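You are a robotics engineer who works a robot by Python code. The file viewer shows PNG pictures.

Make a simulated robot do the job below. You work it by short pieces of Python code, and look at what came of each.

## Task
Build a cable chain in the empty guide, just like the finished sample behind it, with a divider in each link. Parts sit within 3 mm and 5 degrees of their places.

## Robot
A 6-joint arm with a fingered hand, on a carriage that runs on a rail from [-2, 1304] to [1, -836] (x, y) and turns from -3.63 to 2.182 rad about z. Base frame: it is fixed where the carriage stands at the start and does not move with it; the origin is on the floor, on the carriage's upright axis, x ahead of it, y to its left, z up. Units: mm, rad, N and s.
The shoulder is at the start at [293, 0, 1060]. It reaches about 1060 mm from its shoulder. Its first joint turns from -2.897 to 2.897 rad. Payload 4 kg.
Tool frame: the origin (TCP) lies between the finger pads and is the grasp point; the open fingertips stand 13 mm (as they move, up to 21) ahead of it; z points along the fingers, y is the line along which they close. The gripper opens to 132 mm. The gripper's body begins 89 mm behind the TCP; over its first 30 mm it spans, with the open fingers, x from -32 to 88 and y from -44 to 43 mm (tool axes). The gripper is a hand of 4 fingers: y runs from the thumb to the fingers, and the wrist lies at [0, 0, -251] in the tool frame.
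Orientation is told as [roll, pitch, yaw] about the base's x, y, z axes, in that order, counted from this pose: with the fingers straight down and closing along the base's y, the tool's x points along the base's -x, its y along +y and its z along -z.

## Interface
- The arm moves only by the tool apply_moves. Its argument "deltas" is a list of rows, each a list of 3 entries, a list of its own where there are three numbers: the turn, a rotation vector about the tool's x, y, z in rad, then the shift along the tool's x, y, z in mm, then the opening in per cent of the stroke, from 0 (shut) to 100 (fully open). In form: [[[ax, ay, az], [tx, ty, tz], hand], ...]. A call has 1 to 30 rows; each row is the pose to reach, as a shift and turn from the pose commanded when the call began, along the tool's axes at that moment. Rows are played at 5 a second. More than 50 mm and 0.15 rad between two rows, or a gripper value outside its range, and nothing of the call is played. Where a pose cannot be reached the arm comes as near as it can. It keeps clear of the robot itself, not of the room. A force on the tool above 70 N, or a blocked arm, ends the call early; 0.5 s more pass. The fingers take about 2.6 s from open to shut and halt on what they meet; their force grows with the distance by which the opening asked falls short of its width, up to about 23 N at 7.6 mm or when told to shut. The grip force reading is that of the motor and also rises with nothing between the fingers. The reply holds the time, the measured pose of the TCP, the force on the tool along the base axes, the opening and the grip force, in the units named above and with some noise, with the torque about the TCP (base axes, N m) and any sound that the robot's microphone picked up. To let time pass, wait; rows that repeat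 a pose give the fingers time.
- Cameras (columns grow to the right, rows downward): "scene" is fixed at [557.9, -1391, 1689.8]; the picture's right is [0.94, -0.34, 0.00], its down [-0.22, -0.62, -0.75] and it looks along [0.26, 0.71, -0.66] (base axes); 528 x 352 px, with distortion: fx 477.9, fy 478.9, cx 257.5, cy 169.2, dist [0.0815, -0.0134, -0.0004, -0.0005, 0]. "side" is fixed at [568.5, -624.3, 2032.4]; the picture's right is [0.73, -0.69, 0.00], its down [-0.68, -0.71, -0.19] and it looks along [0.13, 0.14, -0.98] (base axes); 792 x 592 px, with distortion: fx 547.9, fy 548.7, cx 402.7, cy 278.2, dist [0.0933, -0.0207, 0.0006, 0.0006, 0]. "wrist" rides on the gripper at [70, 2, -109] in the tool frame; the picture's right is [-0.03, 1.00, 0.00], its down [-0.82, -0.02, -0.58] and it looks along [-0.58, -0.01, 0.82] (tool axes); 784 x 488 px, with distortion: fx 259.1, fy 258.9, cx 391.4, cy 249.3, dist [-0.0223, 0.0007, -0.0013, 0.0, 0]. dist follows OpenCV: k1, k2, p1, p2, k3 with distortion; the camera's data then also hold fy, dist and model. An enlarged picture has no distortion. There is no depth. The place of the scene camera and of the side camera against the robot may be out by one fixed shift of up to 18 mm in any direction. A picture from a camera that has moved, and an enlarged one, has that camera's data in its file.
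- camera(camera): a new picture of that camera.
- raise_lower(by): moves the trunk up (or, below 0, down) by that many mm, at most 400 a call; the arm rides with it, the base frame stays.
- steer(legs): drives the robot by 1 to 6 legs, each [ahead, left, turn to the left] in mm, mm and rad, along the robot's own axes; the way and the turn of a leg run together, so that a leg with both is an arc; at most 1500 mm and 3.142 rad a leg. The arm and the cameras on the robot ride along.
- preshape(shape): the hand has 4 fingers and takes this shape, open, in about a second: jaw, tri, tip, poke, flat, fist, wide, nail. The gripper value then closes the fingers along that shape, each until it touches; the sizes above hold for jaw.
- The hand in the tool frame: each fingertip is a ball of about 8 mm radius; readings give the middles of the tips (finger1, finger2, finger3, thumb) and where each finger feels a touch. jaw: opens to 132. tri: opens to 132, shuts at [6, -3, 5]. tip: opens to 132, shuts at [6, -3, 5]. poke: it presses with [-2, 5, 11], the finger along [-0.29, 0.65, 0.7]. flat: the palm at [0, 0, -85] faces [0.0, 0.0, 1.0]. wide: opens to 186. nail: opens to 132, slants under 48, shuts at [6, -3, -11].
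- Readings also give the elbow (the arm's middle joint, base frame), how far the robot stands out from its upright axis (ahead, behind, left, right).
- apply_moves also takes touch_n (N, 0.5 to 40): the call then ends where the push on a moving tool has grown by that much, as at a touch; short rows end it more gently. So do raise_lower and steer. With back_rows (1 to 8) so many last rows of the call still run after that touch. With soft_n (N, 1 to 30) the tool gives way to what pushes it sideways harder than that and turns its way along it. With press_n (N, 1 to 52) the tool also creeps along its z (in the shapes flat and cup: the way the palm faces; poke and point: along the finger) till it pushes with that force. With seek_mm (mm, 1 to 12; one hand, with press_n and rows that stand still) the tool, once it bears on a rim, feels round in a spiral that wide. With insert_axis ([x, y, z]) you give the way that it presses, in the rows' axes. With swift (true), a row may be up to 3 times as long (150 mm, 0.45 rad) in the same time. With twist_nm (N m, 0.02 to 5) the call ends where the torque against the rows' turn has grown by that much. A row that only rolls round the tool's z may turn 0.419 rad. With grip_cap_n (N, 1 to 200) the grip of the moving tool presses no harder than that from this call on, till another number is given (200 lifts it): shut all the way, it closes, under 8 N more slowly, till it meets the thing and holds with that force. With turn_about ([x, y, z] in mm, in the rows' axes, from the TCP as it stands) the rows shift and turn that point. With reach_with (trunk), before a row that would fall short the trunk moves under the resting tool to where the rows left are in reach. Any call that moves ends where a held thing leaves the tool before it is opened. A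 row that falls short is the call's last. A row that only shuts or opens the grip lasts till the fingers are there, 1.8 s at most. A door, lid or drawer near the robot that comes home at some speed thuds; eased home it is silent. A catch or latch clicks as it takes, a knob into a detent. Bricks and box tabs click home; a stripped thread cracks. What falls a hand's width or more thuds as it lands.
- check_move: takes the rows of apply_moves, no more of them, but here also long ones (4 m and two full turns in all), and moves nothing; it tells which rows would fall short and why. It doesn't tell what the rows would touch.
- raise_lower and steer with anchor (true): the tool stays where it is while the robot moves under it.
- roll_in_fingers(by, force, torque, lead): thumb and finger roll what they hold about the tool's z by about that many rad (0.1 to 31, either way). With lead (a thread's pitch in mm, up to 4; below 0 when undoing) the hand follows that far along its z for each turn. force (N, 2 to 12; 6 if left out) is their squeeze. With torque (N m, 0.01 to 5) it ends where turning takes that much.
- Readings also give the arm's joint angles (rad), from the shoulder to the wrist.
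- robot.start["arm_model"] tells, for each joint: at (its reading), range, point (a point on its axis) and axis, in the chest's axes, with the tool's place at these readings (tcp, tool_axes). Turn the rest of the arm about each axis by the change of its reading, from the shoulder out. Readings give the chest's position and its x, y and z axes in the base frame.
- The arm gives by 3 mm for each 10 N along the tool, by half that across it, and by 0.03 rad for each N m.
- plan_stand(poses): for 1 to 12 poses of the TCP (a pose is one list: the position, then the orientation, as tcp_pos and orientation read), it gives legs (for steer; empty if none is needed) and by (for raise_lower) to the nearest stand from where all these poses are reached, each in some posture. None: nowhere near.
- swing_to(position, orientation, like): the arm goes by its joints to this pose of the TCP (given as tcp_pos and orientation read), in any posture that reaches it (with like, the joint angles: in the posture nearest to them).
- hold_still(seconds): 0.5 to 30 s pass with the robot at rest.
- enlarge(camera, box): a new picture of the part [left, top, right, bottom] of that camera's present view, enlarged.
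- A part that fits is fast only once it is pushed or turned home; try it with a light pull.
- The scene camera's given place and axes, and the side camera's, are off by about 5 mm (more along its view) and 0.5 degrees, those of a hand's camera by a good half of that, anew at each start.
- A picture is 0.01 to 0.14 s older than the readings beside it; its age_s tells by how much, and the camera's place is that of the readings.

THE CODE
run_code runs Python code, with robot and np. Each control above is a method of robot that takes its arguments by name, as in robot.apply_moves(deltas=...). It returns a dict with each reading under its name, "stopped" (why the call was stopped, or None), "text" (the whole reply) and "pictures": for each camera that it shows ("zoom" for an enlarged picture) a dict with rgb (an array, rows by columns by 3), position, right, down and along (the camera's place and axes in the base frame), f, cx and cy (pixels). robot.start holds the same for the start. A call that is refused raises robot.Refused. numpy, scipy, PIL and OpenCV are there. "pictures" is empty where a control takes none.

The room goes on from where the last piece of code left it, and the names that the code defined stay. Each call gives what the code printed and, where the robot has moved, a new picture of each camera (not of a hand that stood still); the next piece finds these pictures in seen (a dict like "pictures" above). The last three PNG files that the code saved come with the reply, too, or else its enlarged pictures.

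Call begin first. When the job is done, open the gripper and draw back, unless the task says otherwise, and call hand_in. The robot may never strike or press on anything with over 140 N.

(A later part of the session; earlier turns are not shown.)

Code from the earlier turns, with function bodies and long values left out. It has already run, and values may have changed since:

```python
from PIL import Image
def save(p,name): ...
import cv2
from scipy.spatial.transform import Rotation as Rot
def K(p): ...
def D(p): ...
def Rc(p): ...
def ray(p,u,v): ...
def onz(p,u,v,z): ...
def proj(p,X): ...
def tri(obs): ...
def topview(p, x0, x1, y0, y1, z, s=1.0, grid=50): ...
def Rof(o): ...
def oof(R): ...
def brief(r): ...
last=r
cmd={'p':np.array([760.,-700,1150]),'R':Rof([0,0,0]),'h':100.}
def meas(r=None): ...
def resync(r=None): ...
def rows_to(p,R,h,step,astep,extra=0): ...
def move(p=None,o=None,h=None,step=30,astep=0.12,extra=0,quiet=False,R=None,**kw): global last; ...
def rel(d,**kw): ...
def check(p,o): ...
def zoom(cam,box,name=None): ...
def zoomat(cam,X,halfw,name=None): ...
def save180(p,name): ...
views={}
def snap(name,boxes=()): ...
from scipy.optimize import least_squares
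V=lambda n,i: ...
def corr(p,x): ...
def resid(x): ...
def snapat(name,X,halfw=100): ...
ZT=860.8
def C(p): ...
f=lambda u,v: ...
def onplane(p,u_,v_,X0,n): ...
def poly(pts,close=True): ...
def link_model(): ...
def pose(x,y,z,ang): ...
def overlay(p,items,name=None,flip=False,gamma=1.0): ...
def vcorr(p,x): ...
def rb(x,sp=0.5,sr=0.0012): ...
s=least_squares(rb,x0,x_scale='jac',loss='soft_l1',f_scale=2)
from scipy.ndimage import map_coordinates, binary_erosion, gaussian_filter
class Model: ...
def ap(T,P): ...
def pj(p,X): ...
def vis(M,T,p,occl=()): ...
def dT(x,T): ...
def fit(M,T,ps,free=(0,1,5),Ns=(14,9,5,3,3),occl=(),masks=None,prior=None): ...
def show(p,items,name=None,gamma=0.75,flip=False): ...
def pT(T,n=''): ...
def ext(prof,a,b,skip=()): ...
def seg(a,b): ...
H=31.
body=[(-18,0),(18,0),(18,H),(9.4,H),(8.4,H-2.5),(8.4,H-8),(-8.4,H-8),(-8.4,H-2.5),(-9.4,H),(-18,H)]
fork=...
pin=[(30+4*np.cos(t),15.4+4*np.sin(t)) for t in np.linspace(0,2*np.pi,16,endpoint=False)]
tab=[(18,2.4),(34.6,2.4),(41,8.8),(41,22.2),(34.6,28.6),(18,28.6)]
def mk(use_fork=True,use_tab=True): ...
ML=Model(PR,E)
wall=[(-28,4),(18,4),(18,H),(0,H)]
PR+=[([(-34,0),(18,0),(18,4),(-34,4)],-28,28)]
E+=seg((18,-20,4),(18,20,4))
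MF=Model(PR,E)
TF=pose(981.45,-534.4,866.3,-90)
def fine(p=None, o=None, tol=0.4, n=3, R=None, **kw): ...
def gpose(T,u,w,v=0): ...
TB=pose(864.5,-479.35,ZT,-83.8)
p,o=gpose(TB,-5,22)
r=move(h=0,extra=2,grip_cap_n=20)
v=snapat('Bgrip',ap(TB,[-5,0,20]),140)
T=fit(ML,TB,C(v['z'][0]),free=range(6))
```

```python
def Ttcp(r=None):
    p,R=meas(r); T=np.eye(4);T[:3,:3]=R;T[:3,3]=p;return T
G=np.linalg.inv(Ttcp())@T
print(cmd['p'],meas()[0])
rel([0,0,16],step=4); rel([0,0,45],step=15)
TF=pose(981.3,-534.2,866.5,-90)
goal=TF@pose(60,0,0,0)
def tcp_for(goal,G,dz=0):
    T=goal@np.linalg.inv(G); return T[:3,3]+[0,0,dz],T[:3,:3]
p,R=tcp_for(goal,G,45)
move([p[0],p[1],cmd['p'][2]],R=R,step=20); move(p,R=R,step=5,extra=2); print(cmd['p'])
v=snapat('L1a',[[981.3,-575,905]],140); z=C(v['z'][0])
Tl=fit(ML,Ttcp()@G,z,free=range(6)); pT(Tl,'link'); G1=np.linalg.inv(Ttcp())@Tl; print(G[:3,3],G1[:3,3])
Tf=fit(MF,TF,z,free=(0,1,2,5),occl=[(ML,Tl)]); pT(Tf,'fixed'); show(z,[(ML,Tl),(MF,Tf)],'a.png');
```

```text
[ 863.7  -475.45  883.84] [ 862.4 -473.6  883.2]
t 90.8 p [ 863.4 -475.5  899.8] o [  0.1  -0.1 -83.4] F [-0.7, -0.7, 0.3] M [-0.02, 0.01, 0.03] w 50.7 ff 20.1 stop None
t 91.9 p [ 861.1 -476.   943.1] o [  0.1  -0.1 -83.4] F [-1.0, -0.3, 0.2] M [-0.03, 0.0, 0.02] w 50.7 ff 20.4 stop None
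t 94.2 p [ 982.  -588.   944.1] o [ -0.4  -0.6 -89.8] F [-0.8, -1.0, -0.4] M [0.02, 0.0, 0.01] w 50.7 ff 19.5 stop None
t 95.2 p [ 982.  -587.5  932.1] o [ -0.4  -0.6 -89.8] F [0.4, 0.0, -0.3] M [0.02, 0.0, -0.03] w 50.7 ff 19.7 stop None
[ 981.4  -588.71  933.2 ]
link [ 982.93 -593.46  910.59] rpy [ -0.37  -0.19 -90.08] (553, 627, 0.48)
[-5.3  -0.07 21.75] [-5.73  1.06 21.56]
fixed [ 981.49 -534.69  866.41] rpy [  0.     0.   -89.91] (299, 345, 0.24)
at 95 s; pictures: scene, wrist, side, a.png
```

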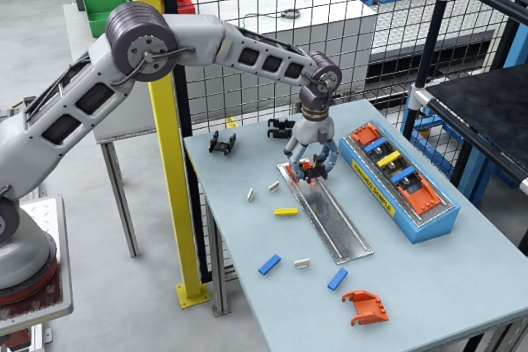

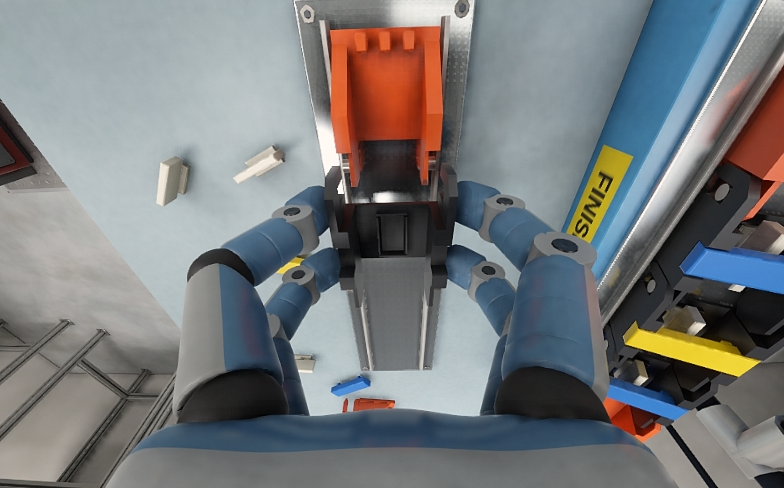

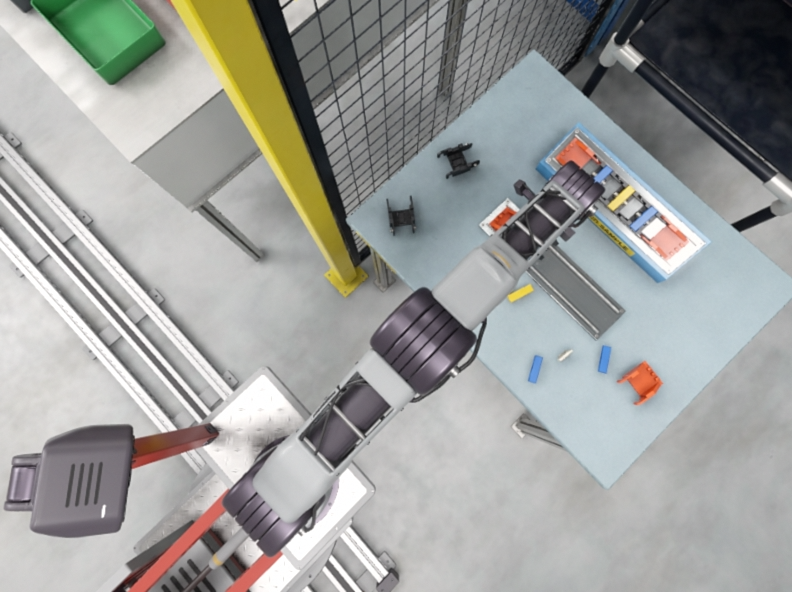

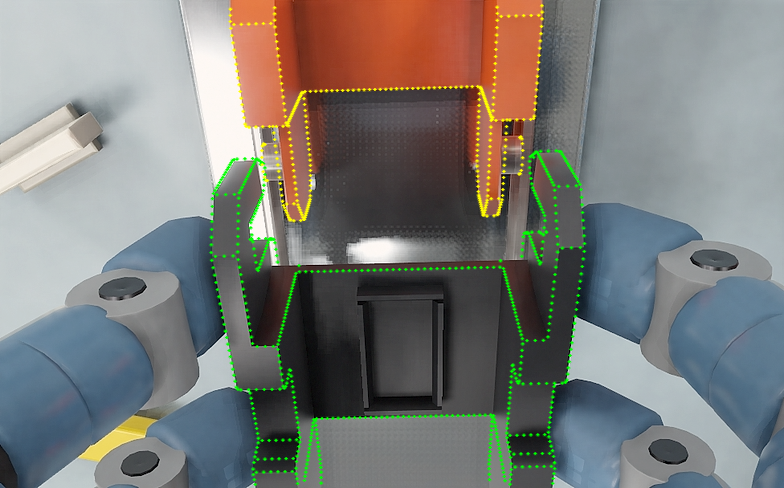

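```python
for n,vw in views.items():
    p_,R_=vw['tcp']; print(n,R_.T@(np.array(vw['full']['position'])-p_), np.degrees(Rot.from_matrix(R_.T@Rc(vw['full']).T).as_rotvec()))
r=robot.camera(camera='wrist'); print(r.keys(), r['text'])
r=robot.hold_still(seconds=1); brief(r); last=r
for d in [[-1,0,0],[-1,0,0],[0,-1,0],[0,0,-2],[0,0,-2]]:
    rel(d,extra=2); print('  cmd',cmd['p'],'err',meas()[0]-cmd['p'])
```

```text
y0 [  69.61    1.37 -108.74] [-27.34 -27.99  88.38]
y-90 [  70.19    2.04 -106.06] [-27.43 -28.02  88.26]
y-180 [  69.58    1.91 -108.8 ] [-27.39 -28.16  88.32]
y70 [  70.07    1.01 -108.97] [-27.48 -28.28  88.32]
high [  70.33    2.79 -109.4 ] [-27.39 -28.11  88.22]
tilt1 [  68.53    2.19 -108.58] [-27.37 -28.02  88.31]
tilt2 [  66.75    1.1  -108.71] [-27.43 -28.    88.23]
closed [  68.81    2.35 -108.52] [-27.21 -28.04  88.32]
Btop [  68.7     1.96 -108.5 ] [-27.44 -27.99  88.44]
Bside [  70.04    2.29 -108.21] [-27.27 -28.1   88.32]
G1 [  69.2     1.67 -108.41] [-27.38 -28.12  88.2 ]
G2 [  68.69    1.85 -108.31] [-27.39 -28.09  88.29]
G3 [  68.58    2.09 -107.75] [-27.36 -28.18  88.38]
G4 [  68.98    2.39 -107.65] [-27.36 -28.08  88.31]
Bpre [  68.87    1.93 -107.57] [-27.36 -28.04  88.19]
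Bgrip [  68.73    1.06 -107.47] [-27.4  -27.96  88.41]
L1a [  68.51    2.31 -107.58] [-27.42 -28.1   88.35]
dict_keys(['stopped', 'text', 'taken', 'pictures']) taken
t 96.2 p [ 981.8 -587.4  932.2] o [ -0.4  -0.6 -89.8] F [-0.7, 0.9, -0.5] M [-0.01, 0.03, 0.01] w 50.7 ff 19.9 stop None
t 97.0 p [ 979.8 -587.4  933.4] o [ -0.3  -0.7 -89.9] F [-0.2, 0.6, -0.5] M [-0.04, 0.03, 0.03] w 50.7 ff 20.3 stop None
  cmd [ 980.4  -588.71  933.2 ] err [-0.6   1.31  0.2 ]
t 97.6 p [ 979.2 -588.   931.5] o [ -0.4  -0.7 -90. ] F [-0.4, -1.0, -0.1] M [0.06, 0.05, 0.01] w 50.7 ff 19.8 stop None
  cmd [ 979.4  -588.71  933.2 ] err [-0.2   0.71 -1.7 ]
t 98.3 p [ 979.2 -588.   931.4] o [ -0.4  -0.7 -90. ] F [-0.4, -0.4, -0.4] M [0.0, 0.01, 0.0] w 50.7 ff 20.2 stop None
  cmd [ 979.4  -589.71  933.2 ] err [-0.2   1.71 -1.8 ]
t 99.0 p [ 979.3 -589.1  931.8] o [ -0.4  -0.7 -90. ] F [0.0, 0.3, -0.7] M [0.02, 0.0, -0.03] w 50.7 ff 19.7 stop None
  cmd [ 979.4  -589.71  931.2 ] err [-0.1   0.61  0.6 ]
t 99.7 p [ 978.4 -588.3  928.5] o [ -0.4  -0.7 -90. ] F [-0.1, 0.1, 0.1] M [0.03, 0.01, 0.0] w 50.7 ff 20.0 stop None
  cmd [ 979.4  -589.71  929.2 ] err [-1.    1.41 -0.7 ]
at 100 s; pictures: scene, wrist, side
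```

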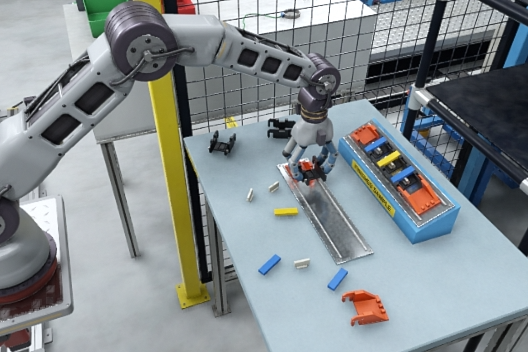

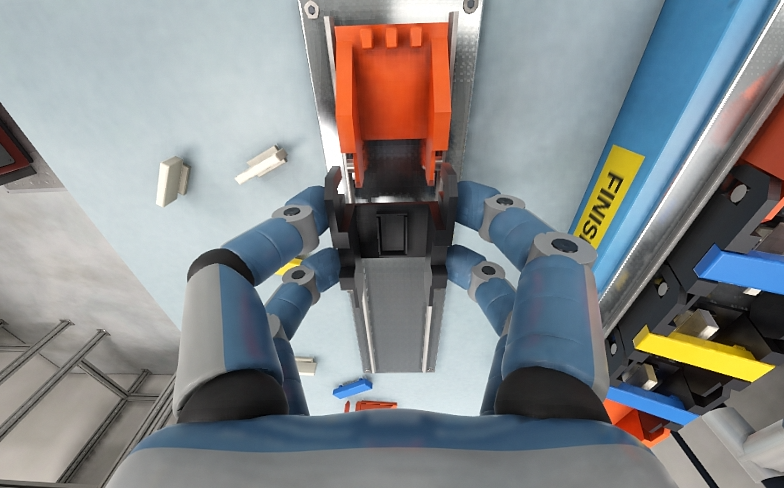

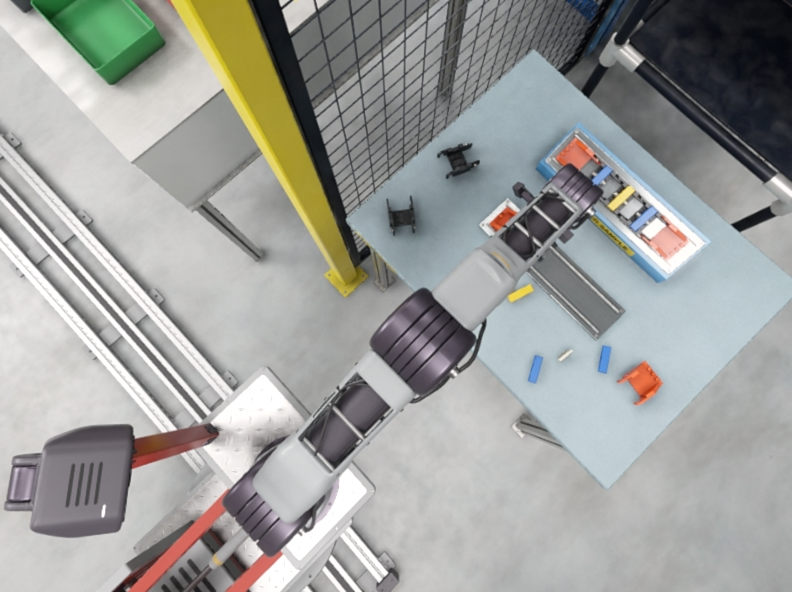

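```python
def Tcam(p):
    T=np.eye(4);T[:3,:3]=Rc(p).T;T[:3,3]=p['position'];return T
held={'M':ML,'Tc':np.linalg.inv(Tcam(z))@Tl}
def look(Mref,Tref,X,halfw=140,name='a.png',extra=(),refit=True,Ns=(9,5,3,3)):
    z=C(snapat('tmp',[X],halfw)['z'][0])
    Tl=Tcam(z)@held['Tc']
    if refit:
        Tl=fit(held['M'],Tl,z,free=range(6),Ns=Ns); ql=fit.q; Tc=np.linalg.inv(Tcam(z))@Tl
        print('  in-hand change',Tc[:3,3]-held['Tc'][:3,3],ql); held['Tc']=Tc
    Tf=fit(Mref,Tref,z,free=(0,1,2,5),occl=[(held['M'],Tl)]+list(extra))
    rel_=np.linalg.inv(Tf)@Tl
    pT(Tf,'  ref'); print('  held in ref frame',rel_[:3,3],Rot.from_matrix(rel_[:3,:3]).as_euler('xyz',degrees=True),'cmd',cmd['p'])
    show(z,[(held['M'],Tl),(Mref,Tf)]+list(extra),name); look.z=z
    return Tl,Tf,rel_
print(np.linalg.inv(Tf)@Tl)
Tl,Tf,rl=look(MF,TF,[981.3,-575,905])
rel([0.5,0,-4],extra=2,step=2); Tl,Tf,rl=look(MF,TF,[981.3,-575,905])
rel([0,0,-4],extra=2,step=2); Tl,Tf,rl=look(MF,TF,[981.3,-575,905])
```

```text
[[ 1.    0.   -0.   58.78]
 [-0.    1.    0.01  1.35]
 [ 0.   -0.01  1.   44.19]
 [ 0.    0.    0.    1.  ]]
  in-hand change [ 0.03 -0.02 -0.01] (552, 637, 0.49)
  ref [ 981.14 -533.62  868.19] rpy [  0.   0. -90.] (285, 336, 0.21)
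  held in ref frame [59.81 -1.87 40.49] [-0.37 -0.14 -0.18] cmd [ 979.4  -589.71  929.2 ]
t 100.8 p [ 977.3 -591.2  924.3] o [ -0.4  -0.7 -90. ] F [0.3, -0.2, -0.2] M [0.02, 0.0, 0.01] w 50.7 ff 19.7 stop None
  in-hand change [-0.01  0.01 -0.01] (567, 639, 0.5)
  ref [ 980.3  -533.72  867.78] rpy [  0.     0.   -89.91] (276, 325, 0.19)
  held in ref frame [61.1 -2.4 36.2] [-0.35 -0.18 -0.15] cmd [ 979.9  -589.71  925.2 ]
t 101.7 p [ 980.1 -591.4  921. ] o [ -0.4  -0.7 -90. ] F [0.0, -0.8, 0.5] M [0.03, 0.0, -0.01] w 50.7 ff 20.3 stop None
  in-hand change [-0.03  0.02  0.01] (577, 653, 0.46)
  ref [ 982.13 -534.52  866.28] rpy [  0.     0.   -89.91] (272, 316, 0.24)
  held in ref frame [61.47 -1.41 32.89] [-0.45 -0.22 -0.2 ] cmd [ 979.9  -589.71  921.2 ]
at 102 s; pictures: scene, wrist, side, a.png
```

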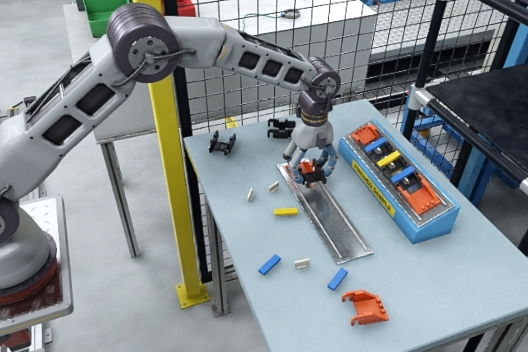

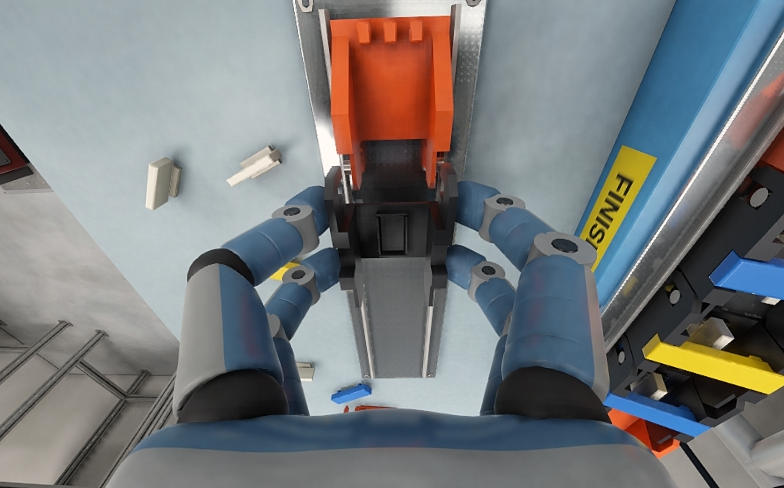

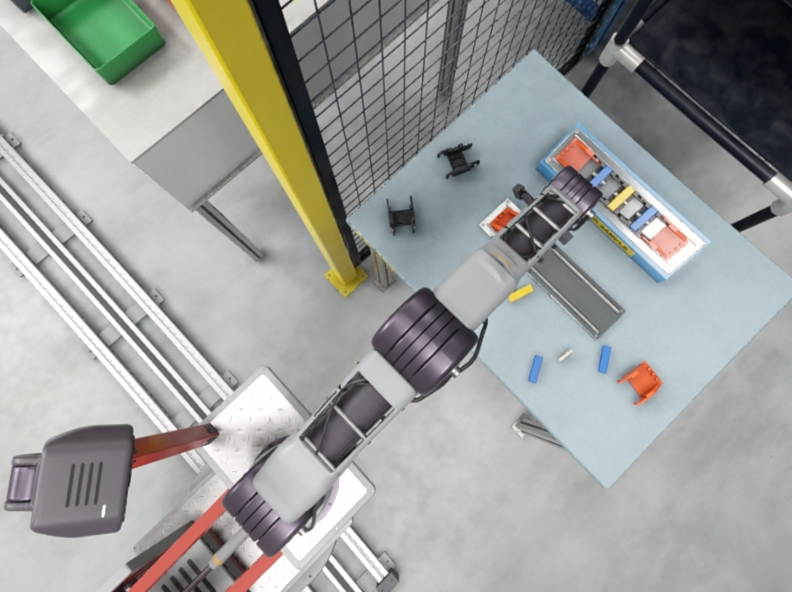

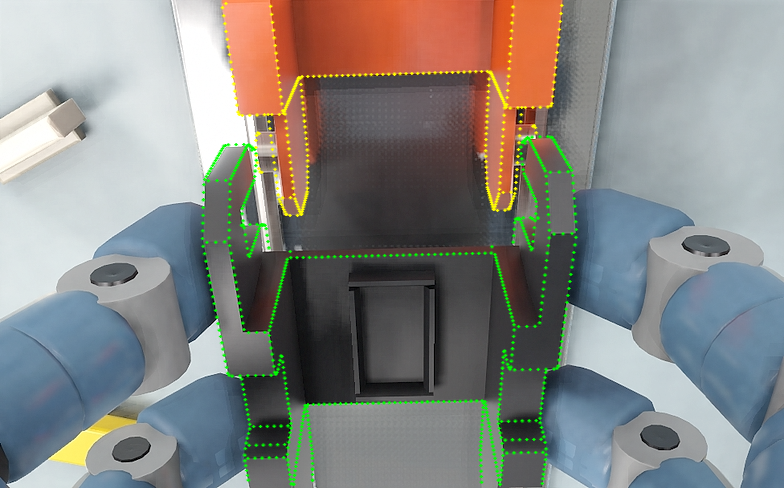

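```python
def corr_step(Tf,rl,target,dz,gain=0.8,rot=True,**kw):
    e=np.array([target[0],target[1],0.])-np.array([rl[0,3],rl[1,3],0]); d=Tf[:3,:3]@e*gain; d[2]=dz
    R=cmd['R']
    if rot:
        er=Rot.from_matrix(Tf[:3,:3]@rl[:3,:3].T@Tf[:3,:3].T).as_rotvec()
        if np.linalg.norm(er)>0.008: R=Rot.from_rotvec(0.7*er).as_matrix()@R
    return move(cmd['p']+d,R=R,step=kw.pop('step',2),extra=2,**kw)
corr_step(Tf,rl,(60,0),-1); Tl,Tf,rl=look(MF,TF,[981.3,-575,905])
corr_step(Tf,rl,(60,0),-1.5,rot=False); Tl,Tf,rl=look(MF,TF,[981.3,-575,905])
```

```text
t 102.4 p [ 979.9 -589.1  919.6] o [ -0.2  -0.2 -89.4] F [-0.6, 0.4, -0.8] M [-0.01, 0.02, -0.01] w 50.7 ff 20.4 stop None
  in-hand change [-0.02  0.01 -0.01] (606, 690, 0.48)
  ref [ 981.97 -533.42  867.39] rpy [  0.     0.   -89.98] (268, 310, 0.23)
  held in ref frame [59.95 -0.63 31.25] [-0.25  0.32  0.41] cmd [ 981.03 -588.53  920.2 ]
t 103.1 p [ 979.5 -589.1  917.4] o [ -0.2  -0.2 -89.4] F [1.0, -0.2, -0.9] M [0.04, 0.02, -0.01] w 50.7 ff 19.9 stop None
  in-hand change [-0.   -0.01 -0.01] (602, 695, 0.48)
  ref [ 981.05 -533.56  866.61] rpy [  0.     0.   -89.93] (264, 307, 0.24)
  held in ref frame [59.97 -0.69 30.14] [-0.3   0.33  0.34] cmd [ 981.54 -588.57  918.7 ]
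at 103 s; pictures: scene, wrist, side, a.png
```

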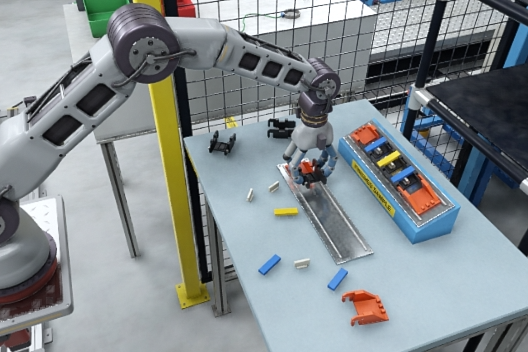

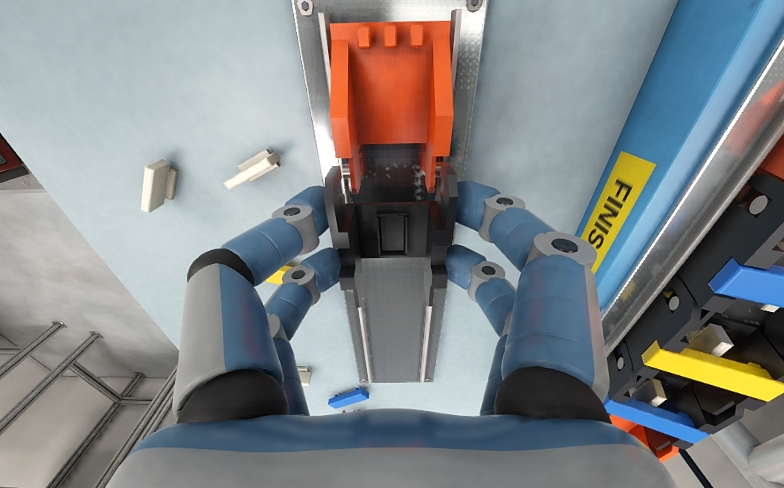

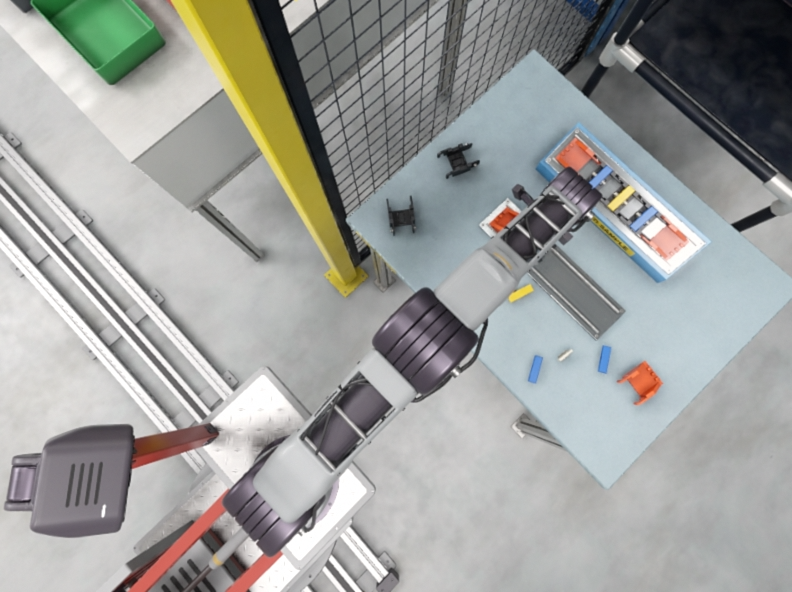

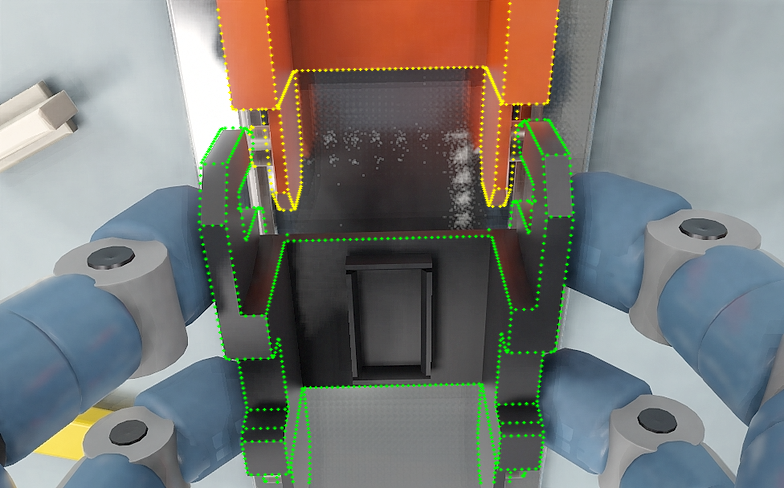

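```python
corr_step(Tf,rl,(60,0),-1,gain=1.0,rot=False); r=rel([0,0,-6],step=1,touch_n=4); Tl,Tf,rl=look(MF,TF,[981.3,-575,895])
```

```text
t 103.8 p [ 980.2 -588.5  916.8] o [ -0.2  -0.2 -89.4] F [-0.6, 0.5, -1.4] M [0.01, -0.03, -0.03] w 50.7 ff 20.2 stop None
t 105.5 p [ 981.9 -588.7  912. ] o [ -0.2  -0.2 -89.4] F [1.2, 0.4, -1.2] M [-0.01, 0.0, 0.02] w 50.7 ff 20.0 stop None
  in-hand change [0.05 0.01 0.01] (592, 669, 0.49)
  ref [ 981.46 -533.61  867.19] rpy [  0.     0.   -89.95] (285, 322, 0.21)
  held in ref frame [60.26  1.15 23.55] [-0.2   0.28  0.28] cmd [ 982.22 -588.6   911.7 ]
at 106 s; pictures: scene, wrist, side, a.png
```

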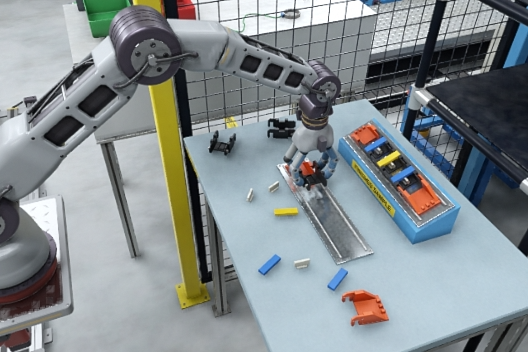

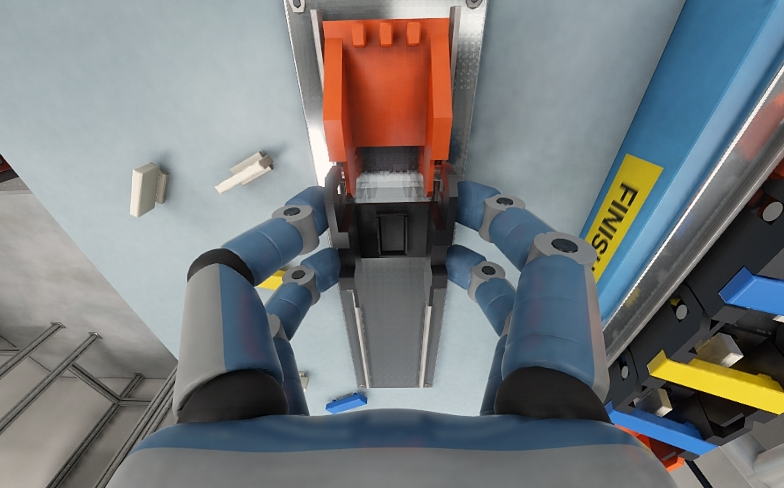

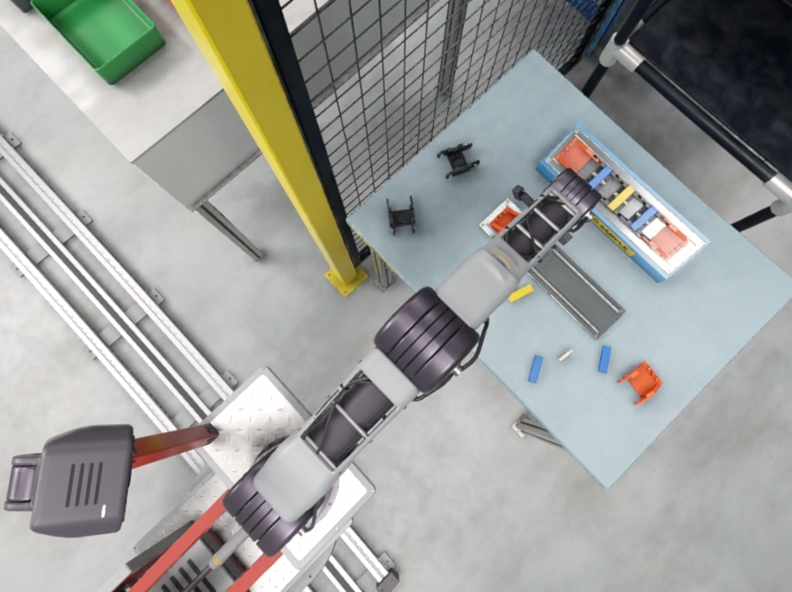

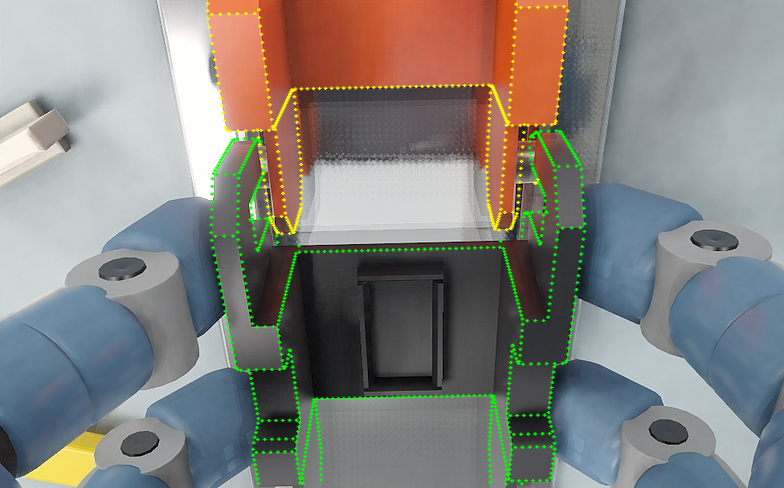

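```python
r=rel([-0.8,0,-12],step=1,touch_n=5); Tl,Tf,rl=look(MF,TF,[981.3,-575,885])
```

```text
t 108.4 p [ 981.1 -588.8  899.4] o [ -0.2  -0.2 -89.4] F [-0.4, -1.3, -0.5] M [-0.01, -0.01, 0.0] w 50.7 ff 20.4 stop None
  in-hand change [-0.03 -0.01 -0.16] (566, 695, 0.47)
  ref [ 981.15 -533.74  867.01] rpy [  0.   0. -90.] (296, 325, 0.24)
  held in ref frame [59.13  0.64 11.73] [-0.32  0.3   0.28] cmd [ 981.42 -588.6   899.7 ]
at 108 s; pictures: scene, wrist, side, a.png
```

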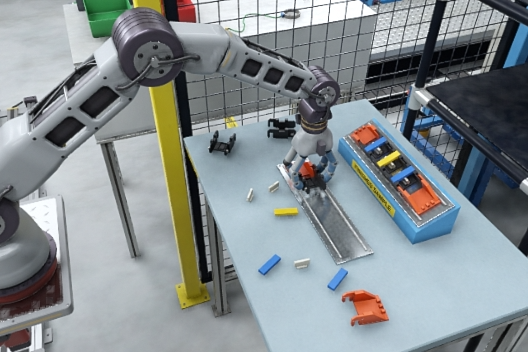

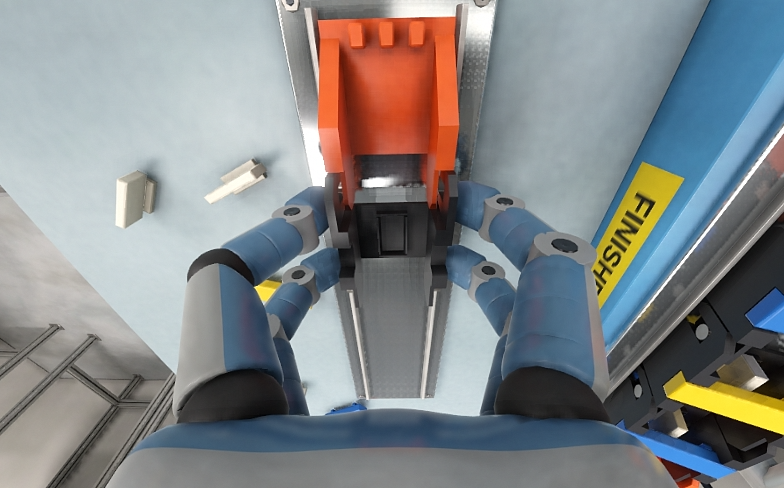

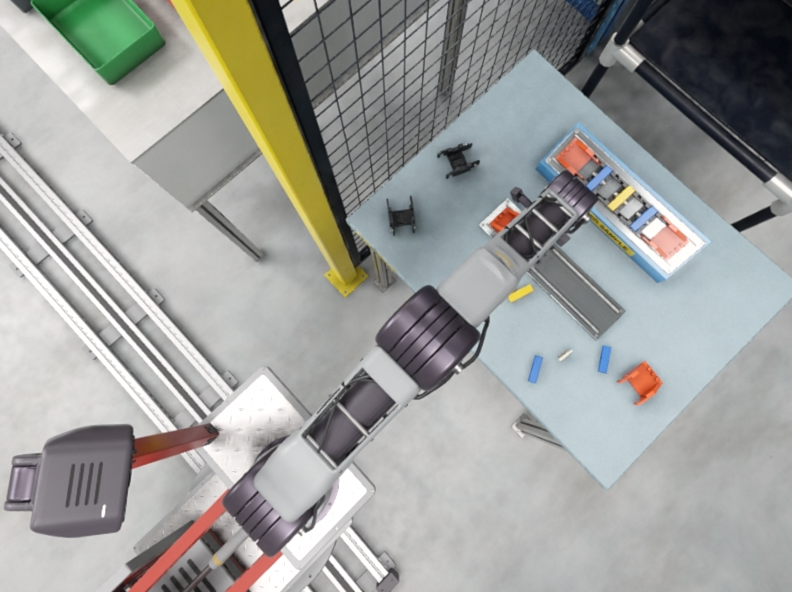

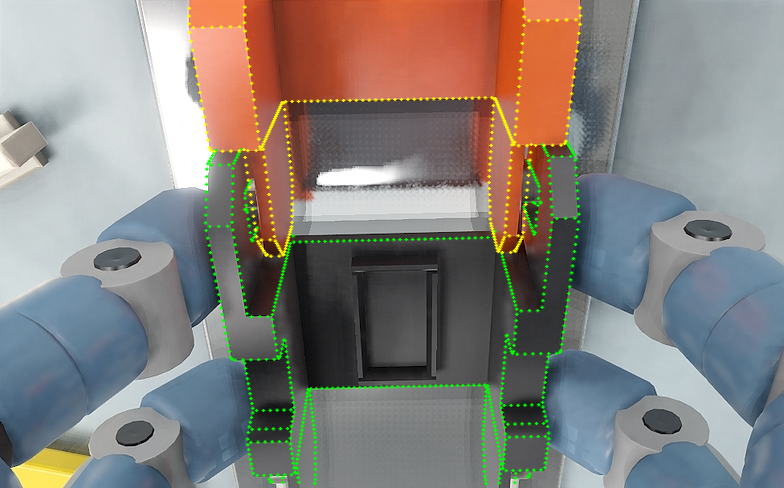

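```python
r=rel([-0.4,-0.4,-15],step=1,touch_n=6); print(r['text']); Tl,Tf,rl=look(MF,TF,[981.3,-575,885])
```

```text
STOP: stopped in row 16: the force on the tool changed by as much as was asked; the commanded pose now lies on the row's line, as far along as the tool got
t 112.3 p [ 979.5 -588.7  889.1] o [ -0.1  -0.2 -89.5] F [0.9, 1.1, 1.3] M [0.04, -0.02, -0.08] w 50.4 ff 20.1 stop stopped in row 16: the force on the tool changed by as much as was asked; the commanded pose now lies on the row's line, as far along as the tool got
clock: 112.3
tcp_pos: [979.5, -588.7, 889.1]
orientation: [-0.001, -0.004, -1.562]
contact_force: [0.9, 1.1, 1.3]
moment: [0.04, -0.02, -0.08]
grip_width: 50.4
finger_force: 20.1
shape: jaw
fingertips: [[18.5, 32.9, 4.6], [-19.2, 34.1, 5.3], [-17.9, -32.6, 5.4], [17.5, -31.6, 5.1]]
touch: [[18.8, 28.9, 4.7], [-18.4, 28.0, 5.3], [-17.8, -28.1, 4.6], [17.8, -27.9, 3.7]]
joint angles: [-0.021, 0.86, 0.0, 1.274, -0.003, 1.011, 0.021]
elbow: [641.0, -598.1, 1307.0]
joints allow a turn about the tool's z of: [2.967, -2.967]
trunk travel left (down, up): [-375.0, 253.0]
robot x, y, heading: [2.0, -610.4, 0.007]
stands out: [1046.0, 300.0, 2145.0, 457.0]
chest position: [293.9, -608.5, 1060.3]
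chest axes: [[1.0, 0.0072, 0.0], [-0.0072, 1.0, 0.0], [0.0, 0.0, 1.0]]
stopped in row 16: the force on the tool changed by as much as was asked; the commanded pose now lies on the row's line, as far along as the tool got
  in-hand change [ 0.08 -0.1  -0.12] (533, 724, 0.4)
  ref [ 981.42 -534.93  867.02] rpy [  0.     0.   -90.03] (278, 316, 0.25)
  held in ref frame [59.7  -0.26  0.21] [-0.14  0.66  0.01] cmd [ 979.5 -588.7  889.1]
at 112 s; pictures: scene, wrist, side, a.png
```

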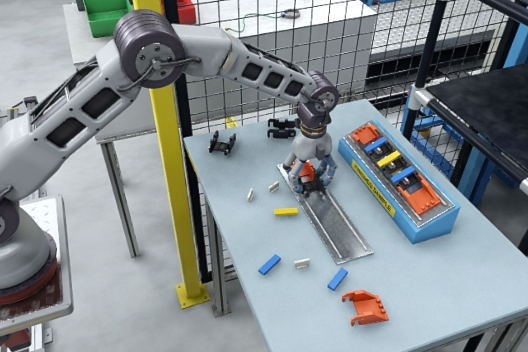

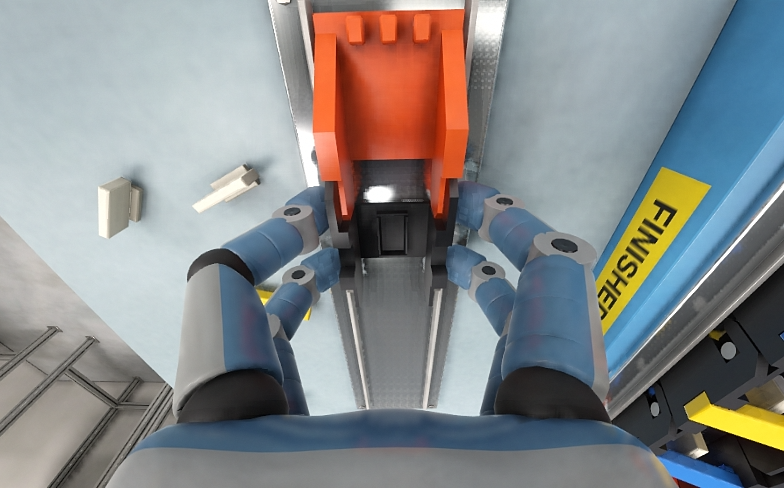

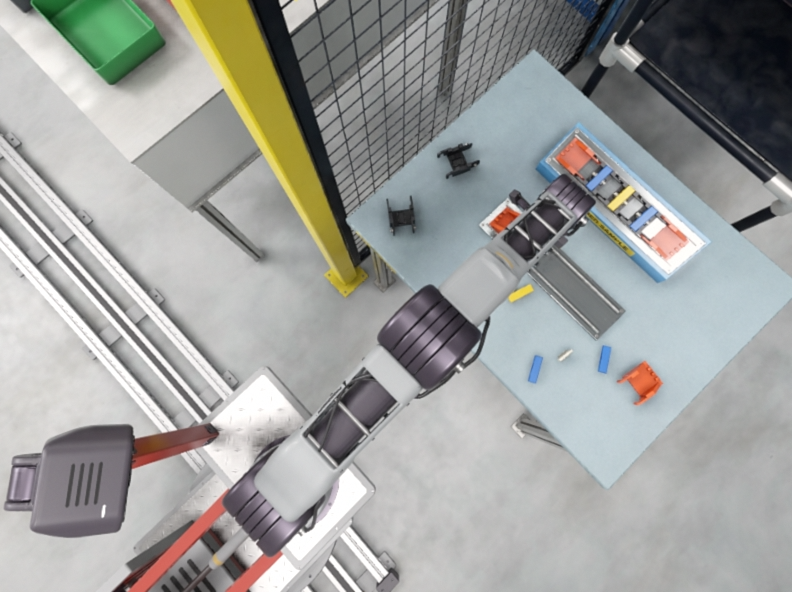

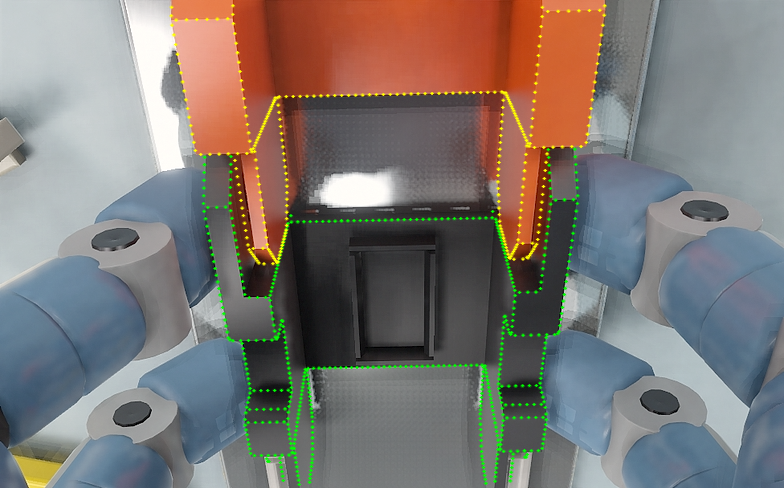

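```python
def snd(r):
    ls=[l for l in r['text'].split('\n') if any(w in l.lower() for w in ('sound','click','thud','crack','heard'))]
    if ls: print('  SOUND:',ls)
_brief=brief
def brief(r): _brief(r); snd(r)
for i in range(6):
    r=rel([0,0,-1],extra=2); 
    if r['mean force'][2]>16: break
print(r['text'])
Tl,Tf,rl=look(MF,TF,[981.3,-575,885])
```

```text
t 112.9 p [ 979.6 -588.8  888.9] o [ -0.1  -0.2 -89.5] F [-0.3, 0.8, 4.9] M [0.01, -0.06, -0.01] w 50.5 ff 20.0 stop None
t 113.6 p [ 979.6 -588.8  888.9] o [  0.1  -0.2 -89.5] F [0.1, 1.2, 4.3] M [0.02, -0.04, -0.05] w 50.5 ff 20.1 stop None
t 114.3 p [ 979.6 -588.7  888.8] o [  0.1  -0.2 -89.5] F [-0.7, 1.2, 5.9] M [0.04, 0.01, -0.07] w 50.5 ff 20.0 stop None
t 115.0 p [ 979.7 -588.7  888.7] o [  0.1  -0.2 -89.5] F [-0.3, 0.1, 8.4] M [-0.01, -0.02, -0.04] w 50.5 ff 20.3 stop None
t 115.7 p [ 981.1 -589.1  888.3] o [ -0.1  -0.2 -89.5] F [-3.6, 1.3, 10.3] M [-0.02, -0.01, -0.08] w 50.4 ff 20.1 stop None
t 116.4 p [ 980.9 -589.   888.2] o [  0.1  -0.2 -89.5] F [-1.9, 1.5, 11.5] M [0.02, 0.02, -0.07] w 50.2 ff 19.9 stop None
clock: 116.4
tcp_pos: [980.9, -589.0, 888.2]
orientation: [0.001, -0.004, -1.562]
contact_force: [-1.9, 1.5, 11.5]
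mean force: [-2.14, 0.95, 12.04]
moment: [0.02, 0.02, -0.07]
grip_width: 50.2
finger_force: 19.9
shape: jaw
fingertips: [[18.5, 32.9, 4.6], [-19.2, 34.1, 5.3], [-17.9, -32.6, 5.4], [19.5, -32.4, 5.2]]
touch: [[19.1, 27.8, 4.8], [-18.2, 28.0, 5.4], [-17.5, -27.9, 5.0], [19.7, -28.2, 5.1]]
joint angles: [-0.021, 0.862, 0.0, 1.272, -0.005, 1.009, 0.023]
elbow: [641.7, -599.3, 1308.7]
joints allow a turn about the tool's z of: [2.967, -2.967]
trunk travel left (down, up): [-375.0, 253.0]
robot x, y, heading: [2.0, -610.4, 0.007]
stands out: [1046.0, 300.0, 2145.0, 457.0]
chest position: [293.5, -608.5, 1060.5]
chest axes: [[1.0, 0.0072, 0.0005], [-0.0072, 1.0, 0.0], [-0.0005, 0.0, 1.0]]
  in-hand change [-0.27  0.23 -0.39] (551, 729, 0.44)
  ref [ 981.2  -534.14  867.13] rpy [  0.     0.   -90.03] (278, 311, 0.26)
  held in ref frame [59.68 -0.1   0.03] [-0.06  0.86  0.06] cmd [ 979.5 -588.7  883.1]
at 116 s; pictures: scene, wrist, side, a.png
```

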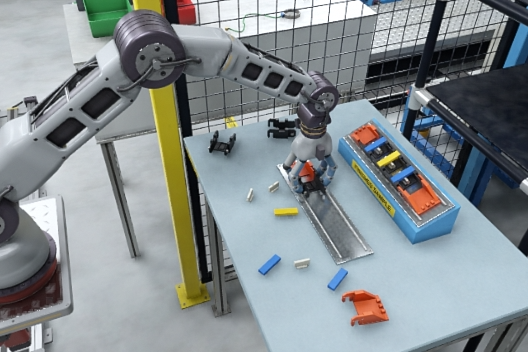

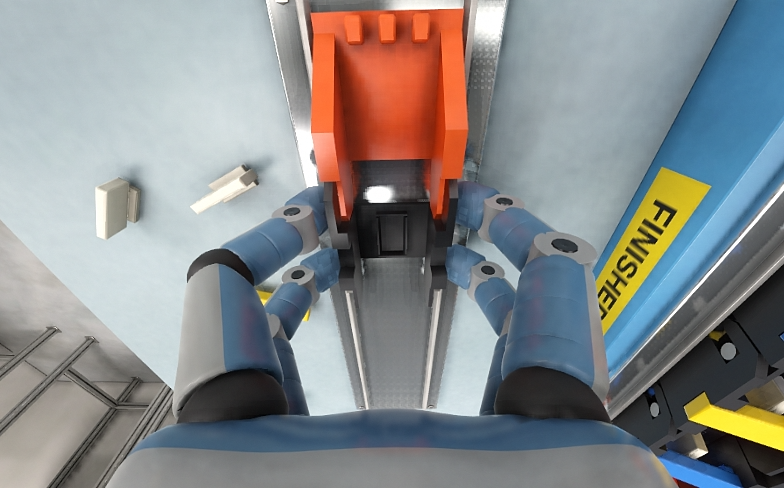

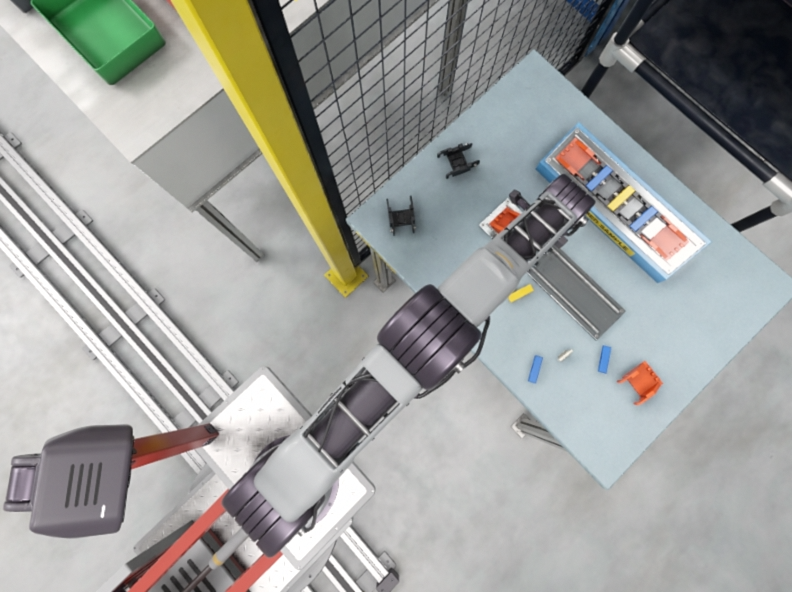

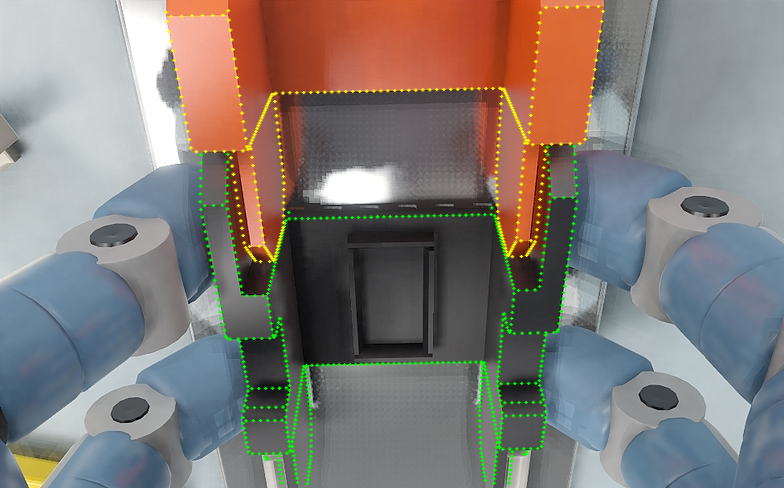

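```python
for i in range(5):
    r=rel([0,0,-0+2],extra=2); print(r['mean force'])
    if r['mean force'][2]<-4: break
Tl,Tf,rl=look(MF,TF,[981.3,-575,885])
```

```text
t 117.1 p [ 980.7 -589.   888.3] o [  0.1  -0.3 -89.5] F [0.7, -0.2, 8.5] M [-0.03, 0.01, -0.04] w 50.3 ff 19.3 stop None
[1.07, 0.43, 8.58]
t 117.8 p [ 980.8 -589.   888.5] o [ -0.1  -0.2 -89.5] F [0.0, 0.6, 4.4] M [0.0, -0.02, -0.06] w 50.3 ff 20.0 stop None
[-0.13, 0.72, 5.1]
t 118.5 p [ 980.8 -589.   888.8] o [ -0.1  -0.2 -89.5] F [-0.3, 0.2, 0.4] M [-0.02, -0.05, -0.05] w 50.3 ff 19.9 stop None
[0.21, 0.63, 1.01]
t 119.2 p [ 980.2 -589.7  890.1] o [ -0.2  -0.2 -89.6] F [0.6, -0.3, -0.8] M [-0.01, -0.01, -0.03] w 50.3 ff 19.9 stop None
[-0.03, 0.57, -0.97]
t 119.9 p [ 981.2 -589.3  892.2] o [ -0.2  -0.2 -89.6] F [0.1, 0.6, 0.1] M [-0.02, 0.01, -0.02] w 50.3 ff 20.4 stop None
[0.14, 0.47, -0.38]
  in-hand change [ 0.08 -0.36  0.43] (567, 711, 0.48)
  ref [ 981.32 -535.08  867.31] rpy [  0.     0.   -89.97] (296, 324, 0.23)
  held in ref frame [59.55 -0.15  3.91] [-0.38  0.97  0.16] cmd [ 979.5 -588.7  893.1]
at 120 s; pictures: scene, wrist, side, a.png
```

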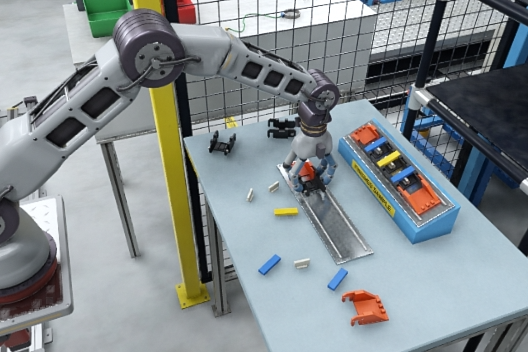

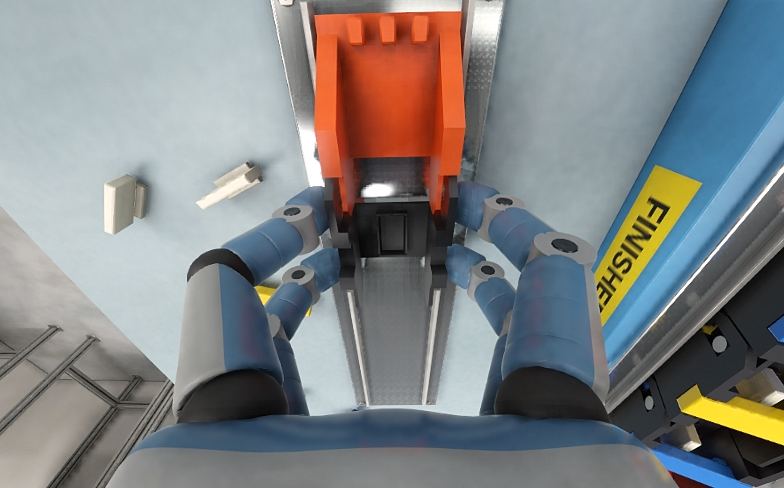

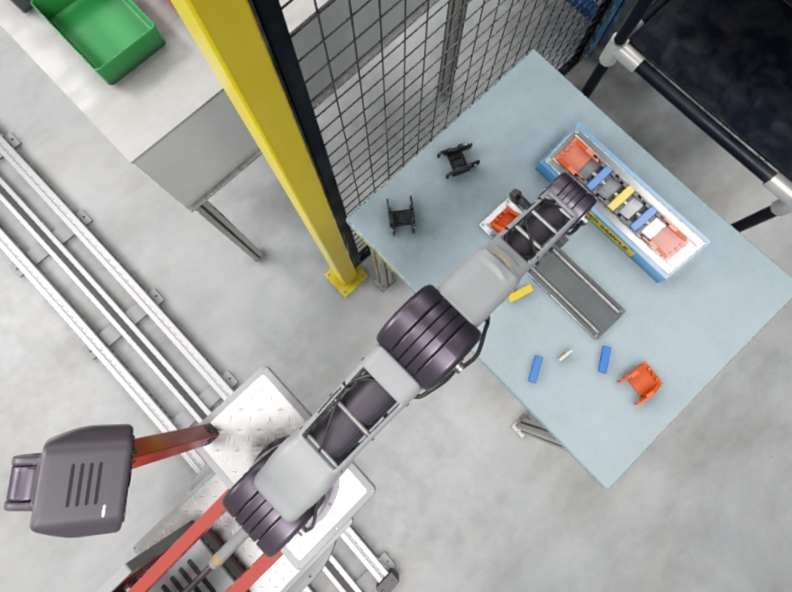

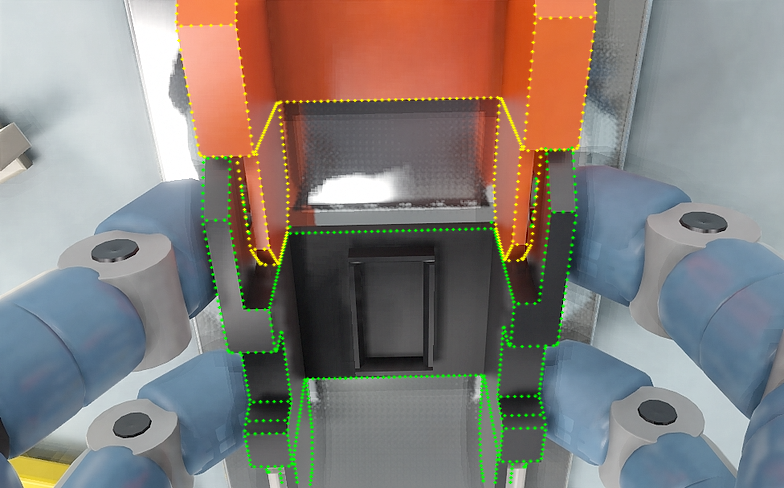

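```python
r=rel([0,-0.3,-8],step=1,touch_n=6)
r=rel([0,0,-1],extra=1)
r=move(h=52,extra=1); r=move(h=58,extra=1)
rel([0,0,12],step=4); rel([0,0,20],step=10,extra=1)
z=C(snapat('tmp',[[981.3,-580,885]],130)['z'][0])
Tf=fit(MF,TF,z,free=range(6),occl=[(ML,TF@pose(60,0,0,0))]); pT(Tf)
T1=fit(ML,Tf@pose(60,0,0,0),z,free=range(6),occl=[(MF,Tf)]); pT(T1); pT(np.linalg.inv(Tf)@T1,'rel'); show(z,[(ML,T1),(MF,Tf)],'a.png');
```

```text
STOP: stopped in row 9: the force on the tool changed by as much as was asked; the commanded pose now lies on the row's line, as far along as the tool got
t 122.3 p [ 979.  -590.   888.2] o [ -0.1  -0.2 -89.6] F [0.0, 0.5, 0.5] M [0.03, -0.03, -0.05] w 50.2 ff 20.0 stop stopped in row 9: the force on the tool changed by as much as was asked; the commanded pose now lies on the row's line, as far along as the tool got
t 122.7 p [ 979.1 -590.   887.9] o [ -0.1  -0.2 -89.6] F [-0.4, -0.1, 4.2] M [-0.02, -0.04, -0.02] w 50.1 ff 20.0 stop None
t 124.7 p [ 979.1 -590.   887.9] o [ -0.2  -0.2 -89.4] F [0.0, -0.1, 0.4] M [-0.02, 0.01, 0.01] w 68.7 ff 0.0 stop None
t 125.5 p [ 979.1 -590.   887.9] o [ -0.2  -0.2 -89.4] F [0.6, 0.0, -0.1] M [0.0, 0.0, 0.0] w 76.2 ff 0.1 stop None
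t 126.4 p [ 980.3 -587.7  896.9] o [ -0.1  -0.2 -89.4] F [-0.1, 0.2, -0.2] M [0.01, -0.02, 0.03] w 76.2 ff 0.0 stop None
t 127.2 p [ 981.5 -591.   919.6] o [ -0.2  -0.2 -89.4] F [-0.6, -0.1, -0.3] M [0.03, 0.0, -0.02] w 76.2 ff 0.0 stop None
 [ 981.35 -535.3   866.15] rpy [ -0.04  -0.05 -90.01] (264, 311, 0.22)
 [ 981.23 -594.98  866.3 ] rpy [ -0.11   0.85 -89.96] (535, 608, 0.29)
rel [59.68 -0.12  0.09] rpy [-0.07  0.9   0.05] (535, 608, 0.29)
at 127 s; pictures: scene, wrist, side, a.png
```

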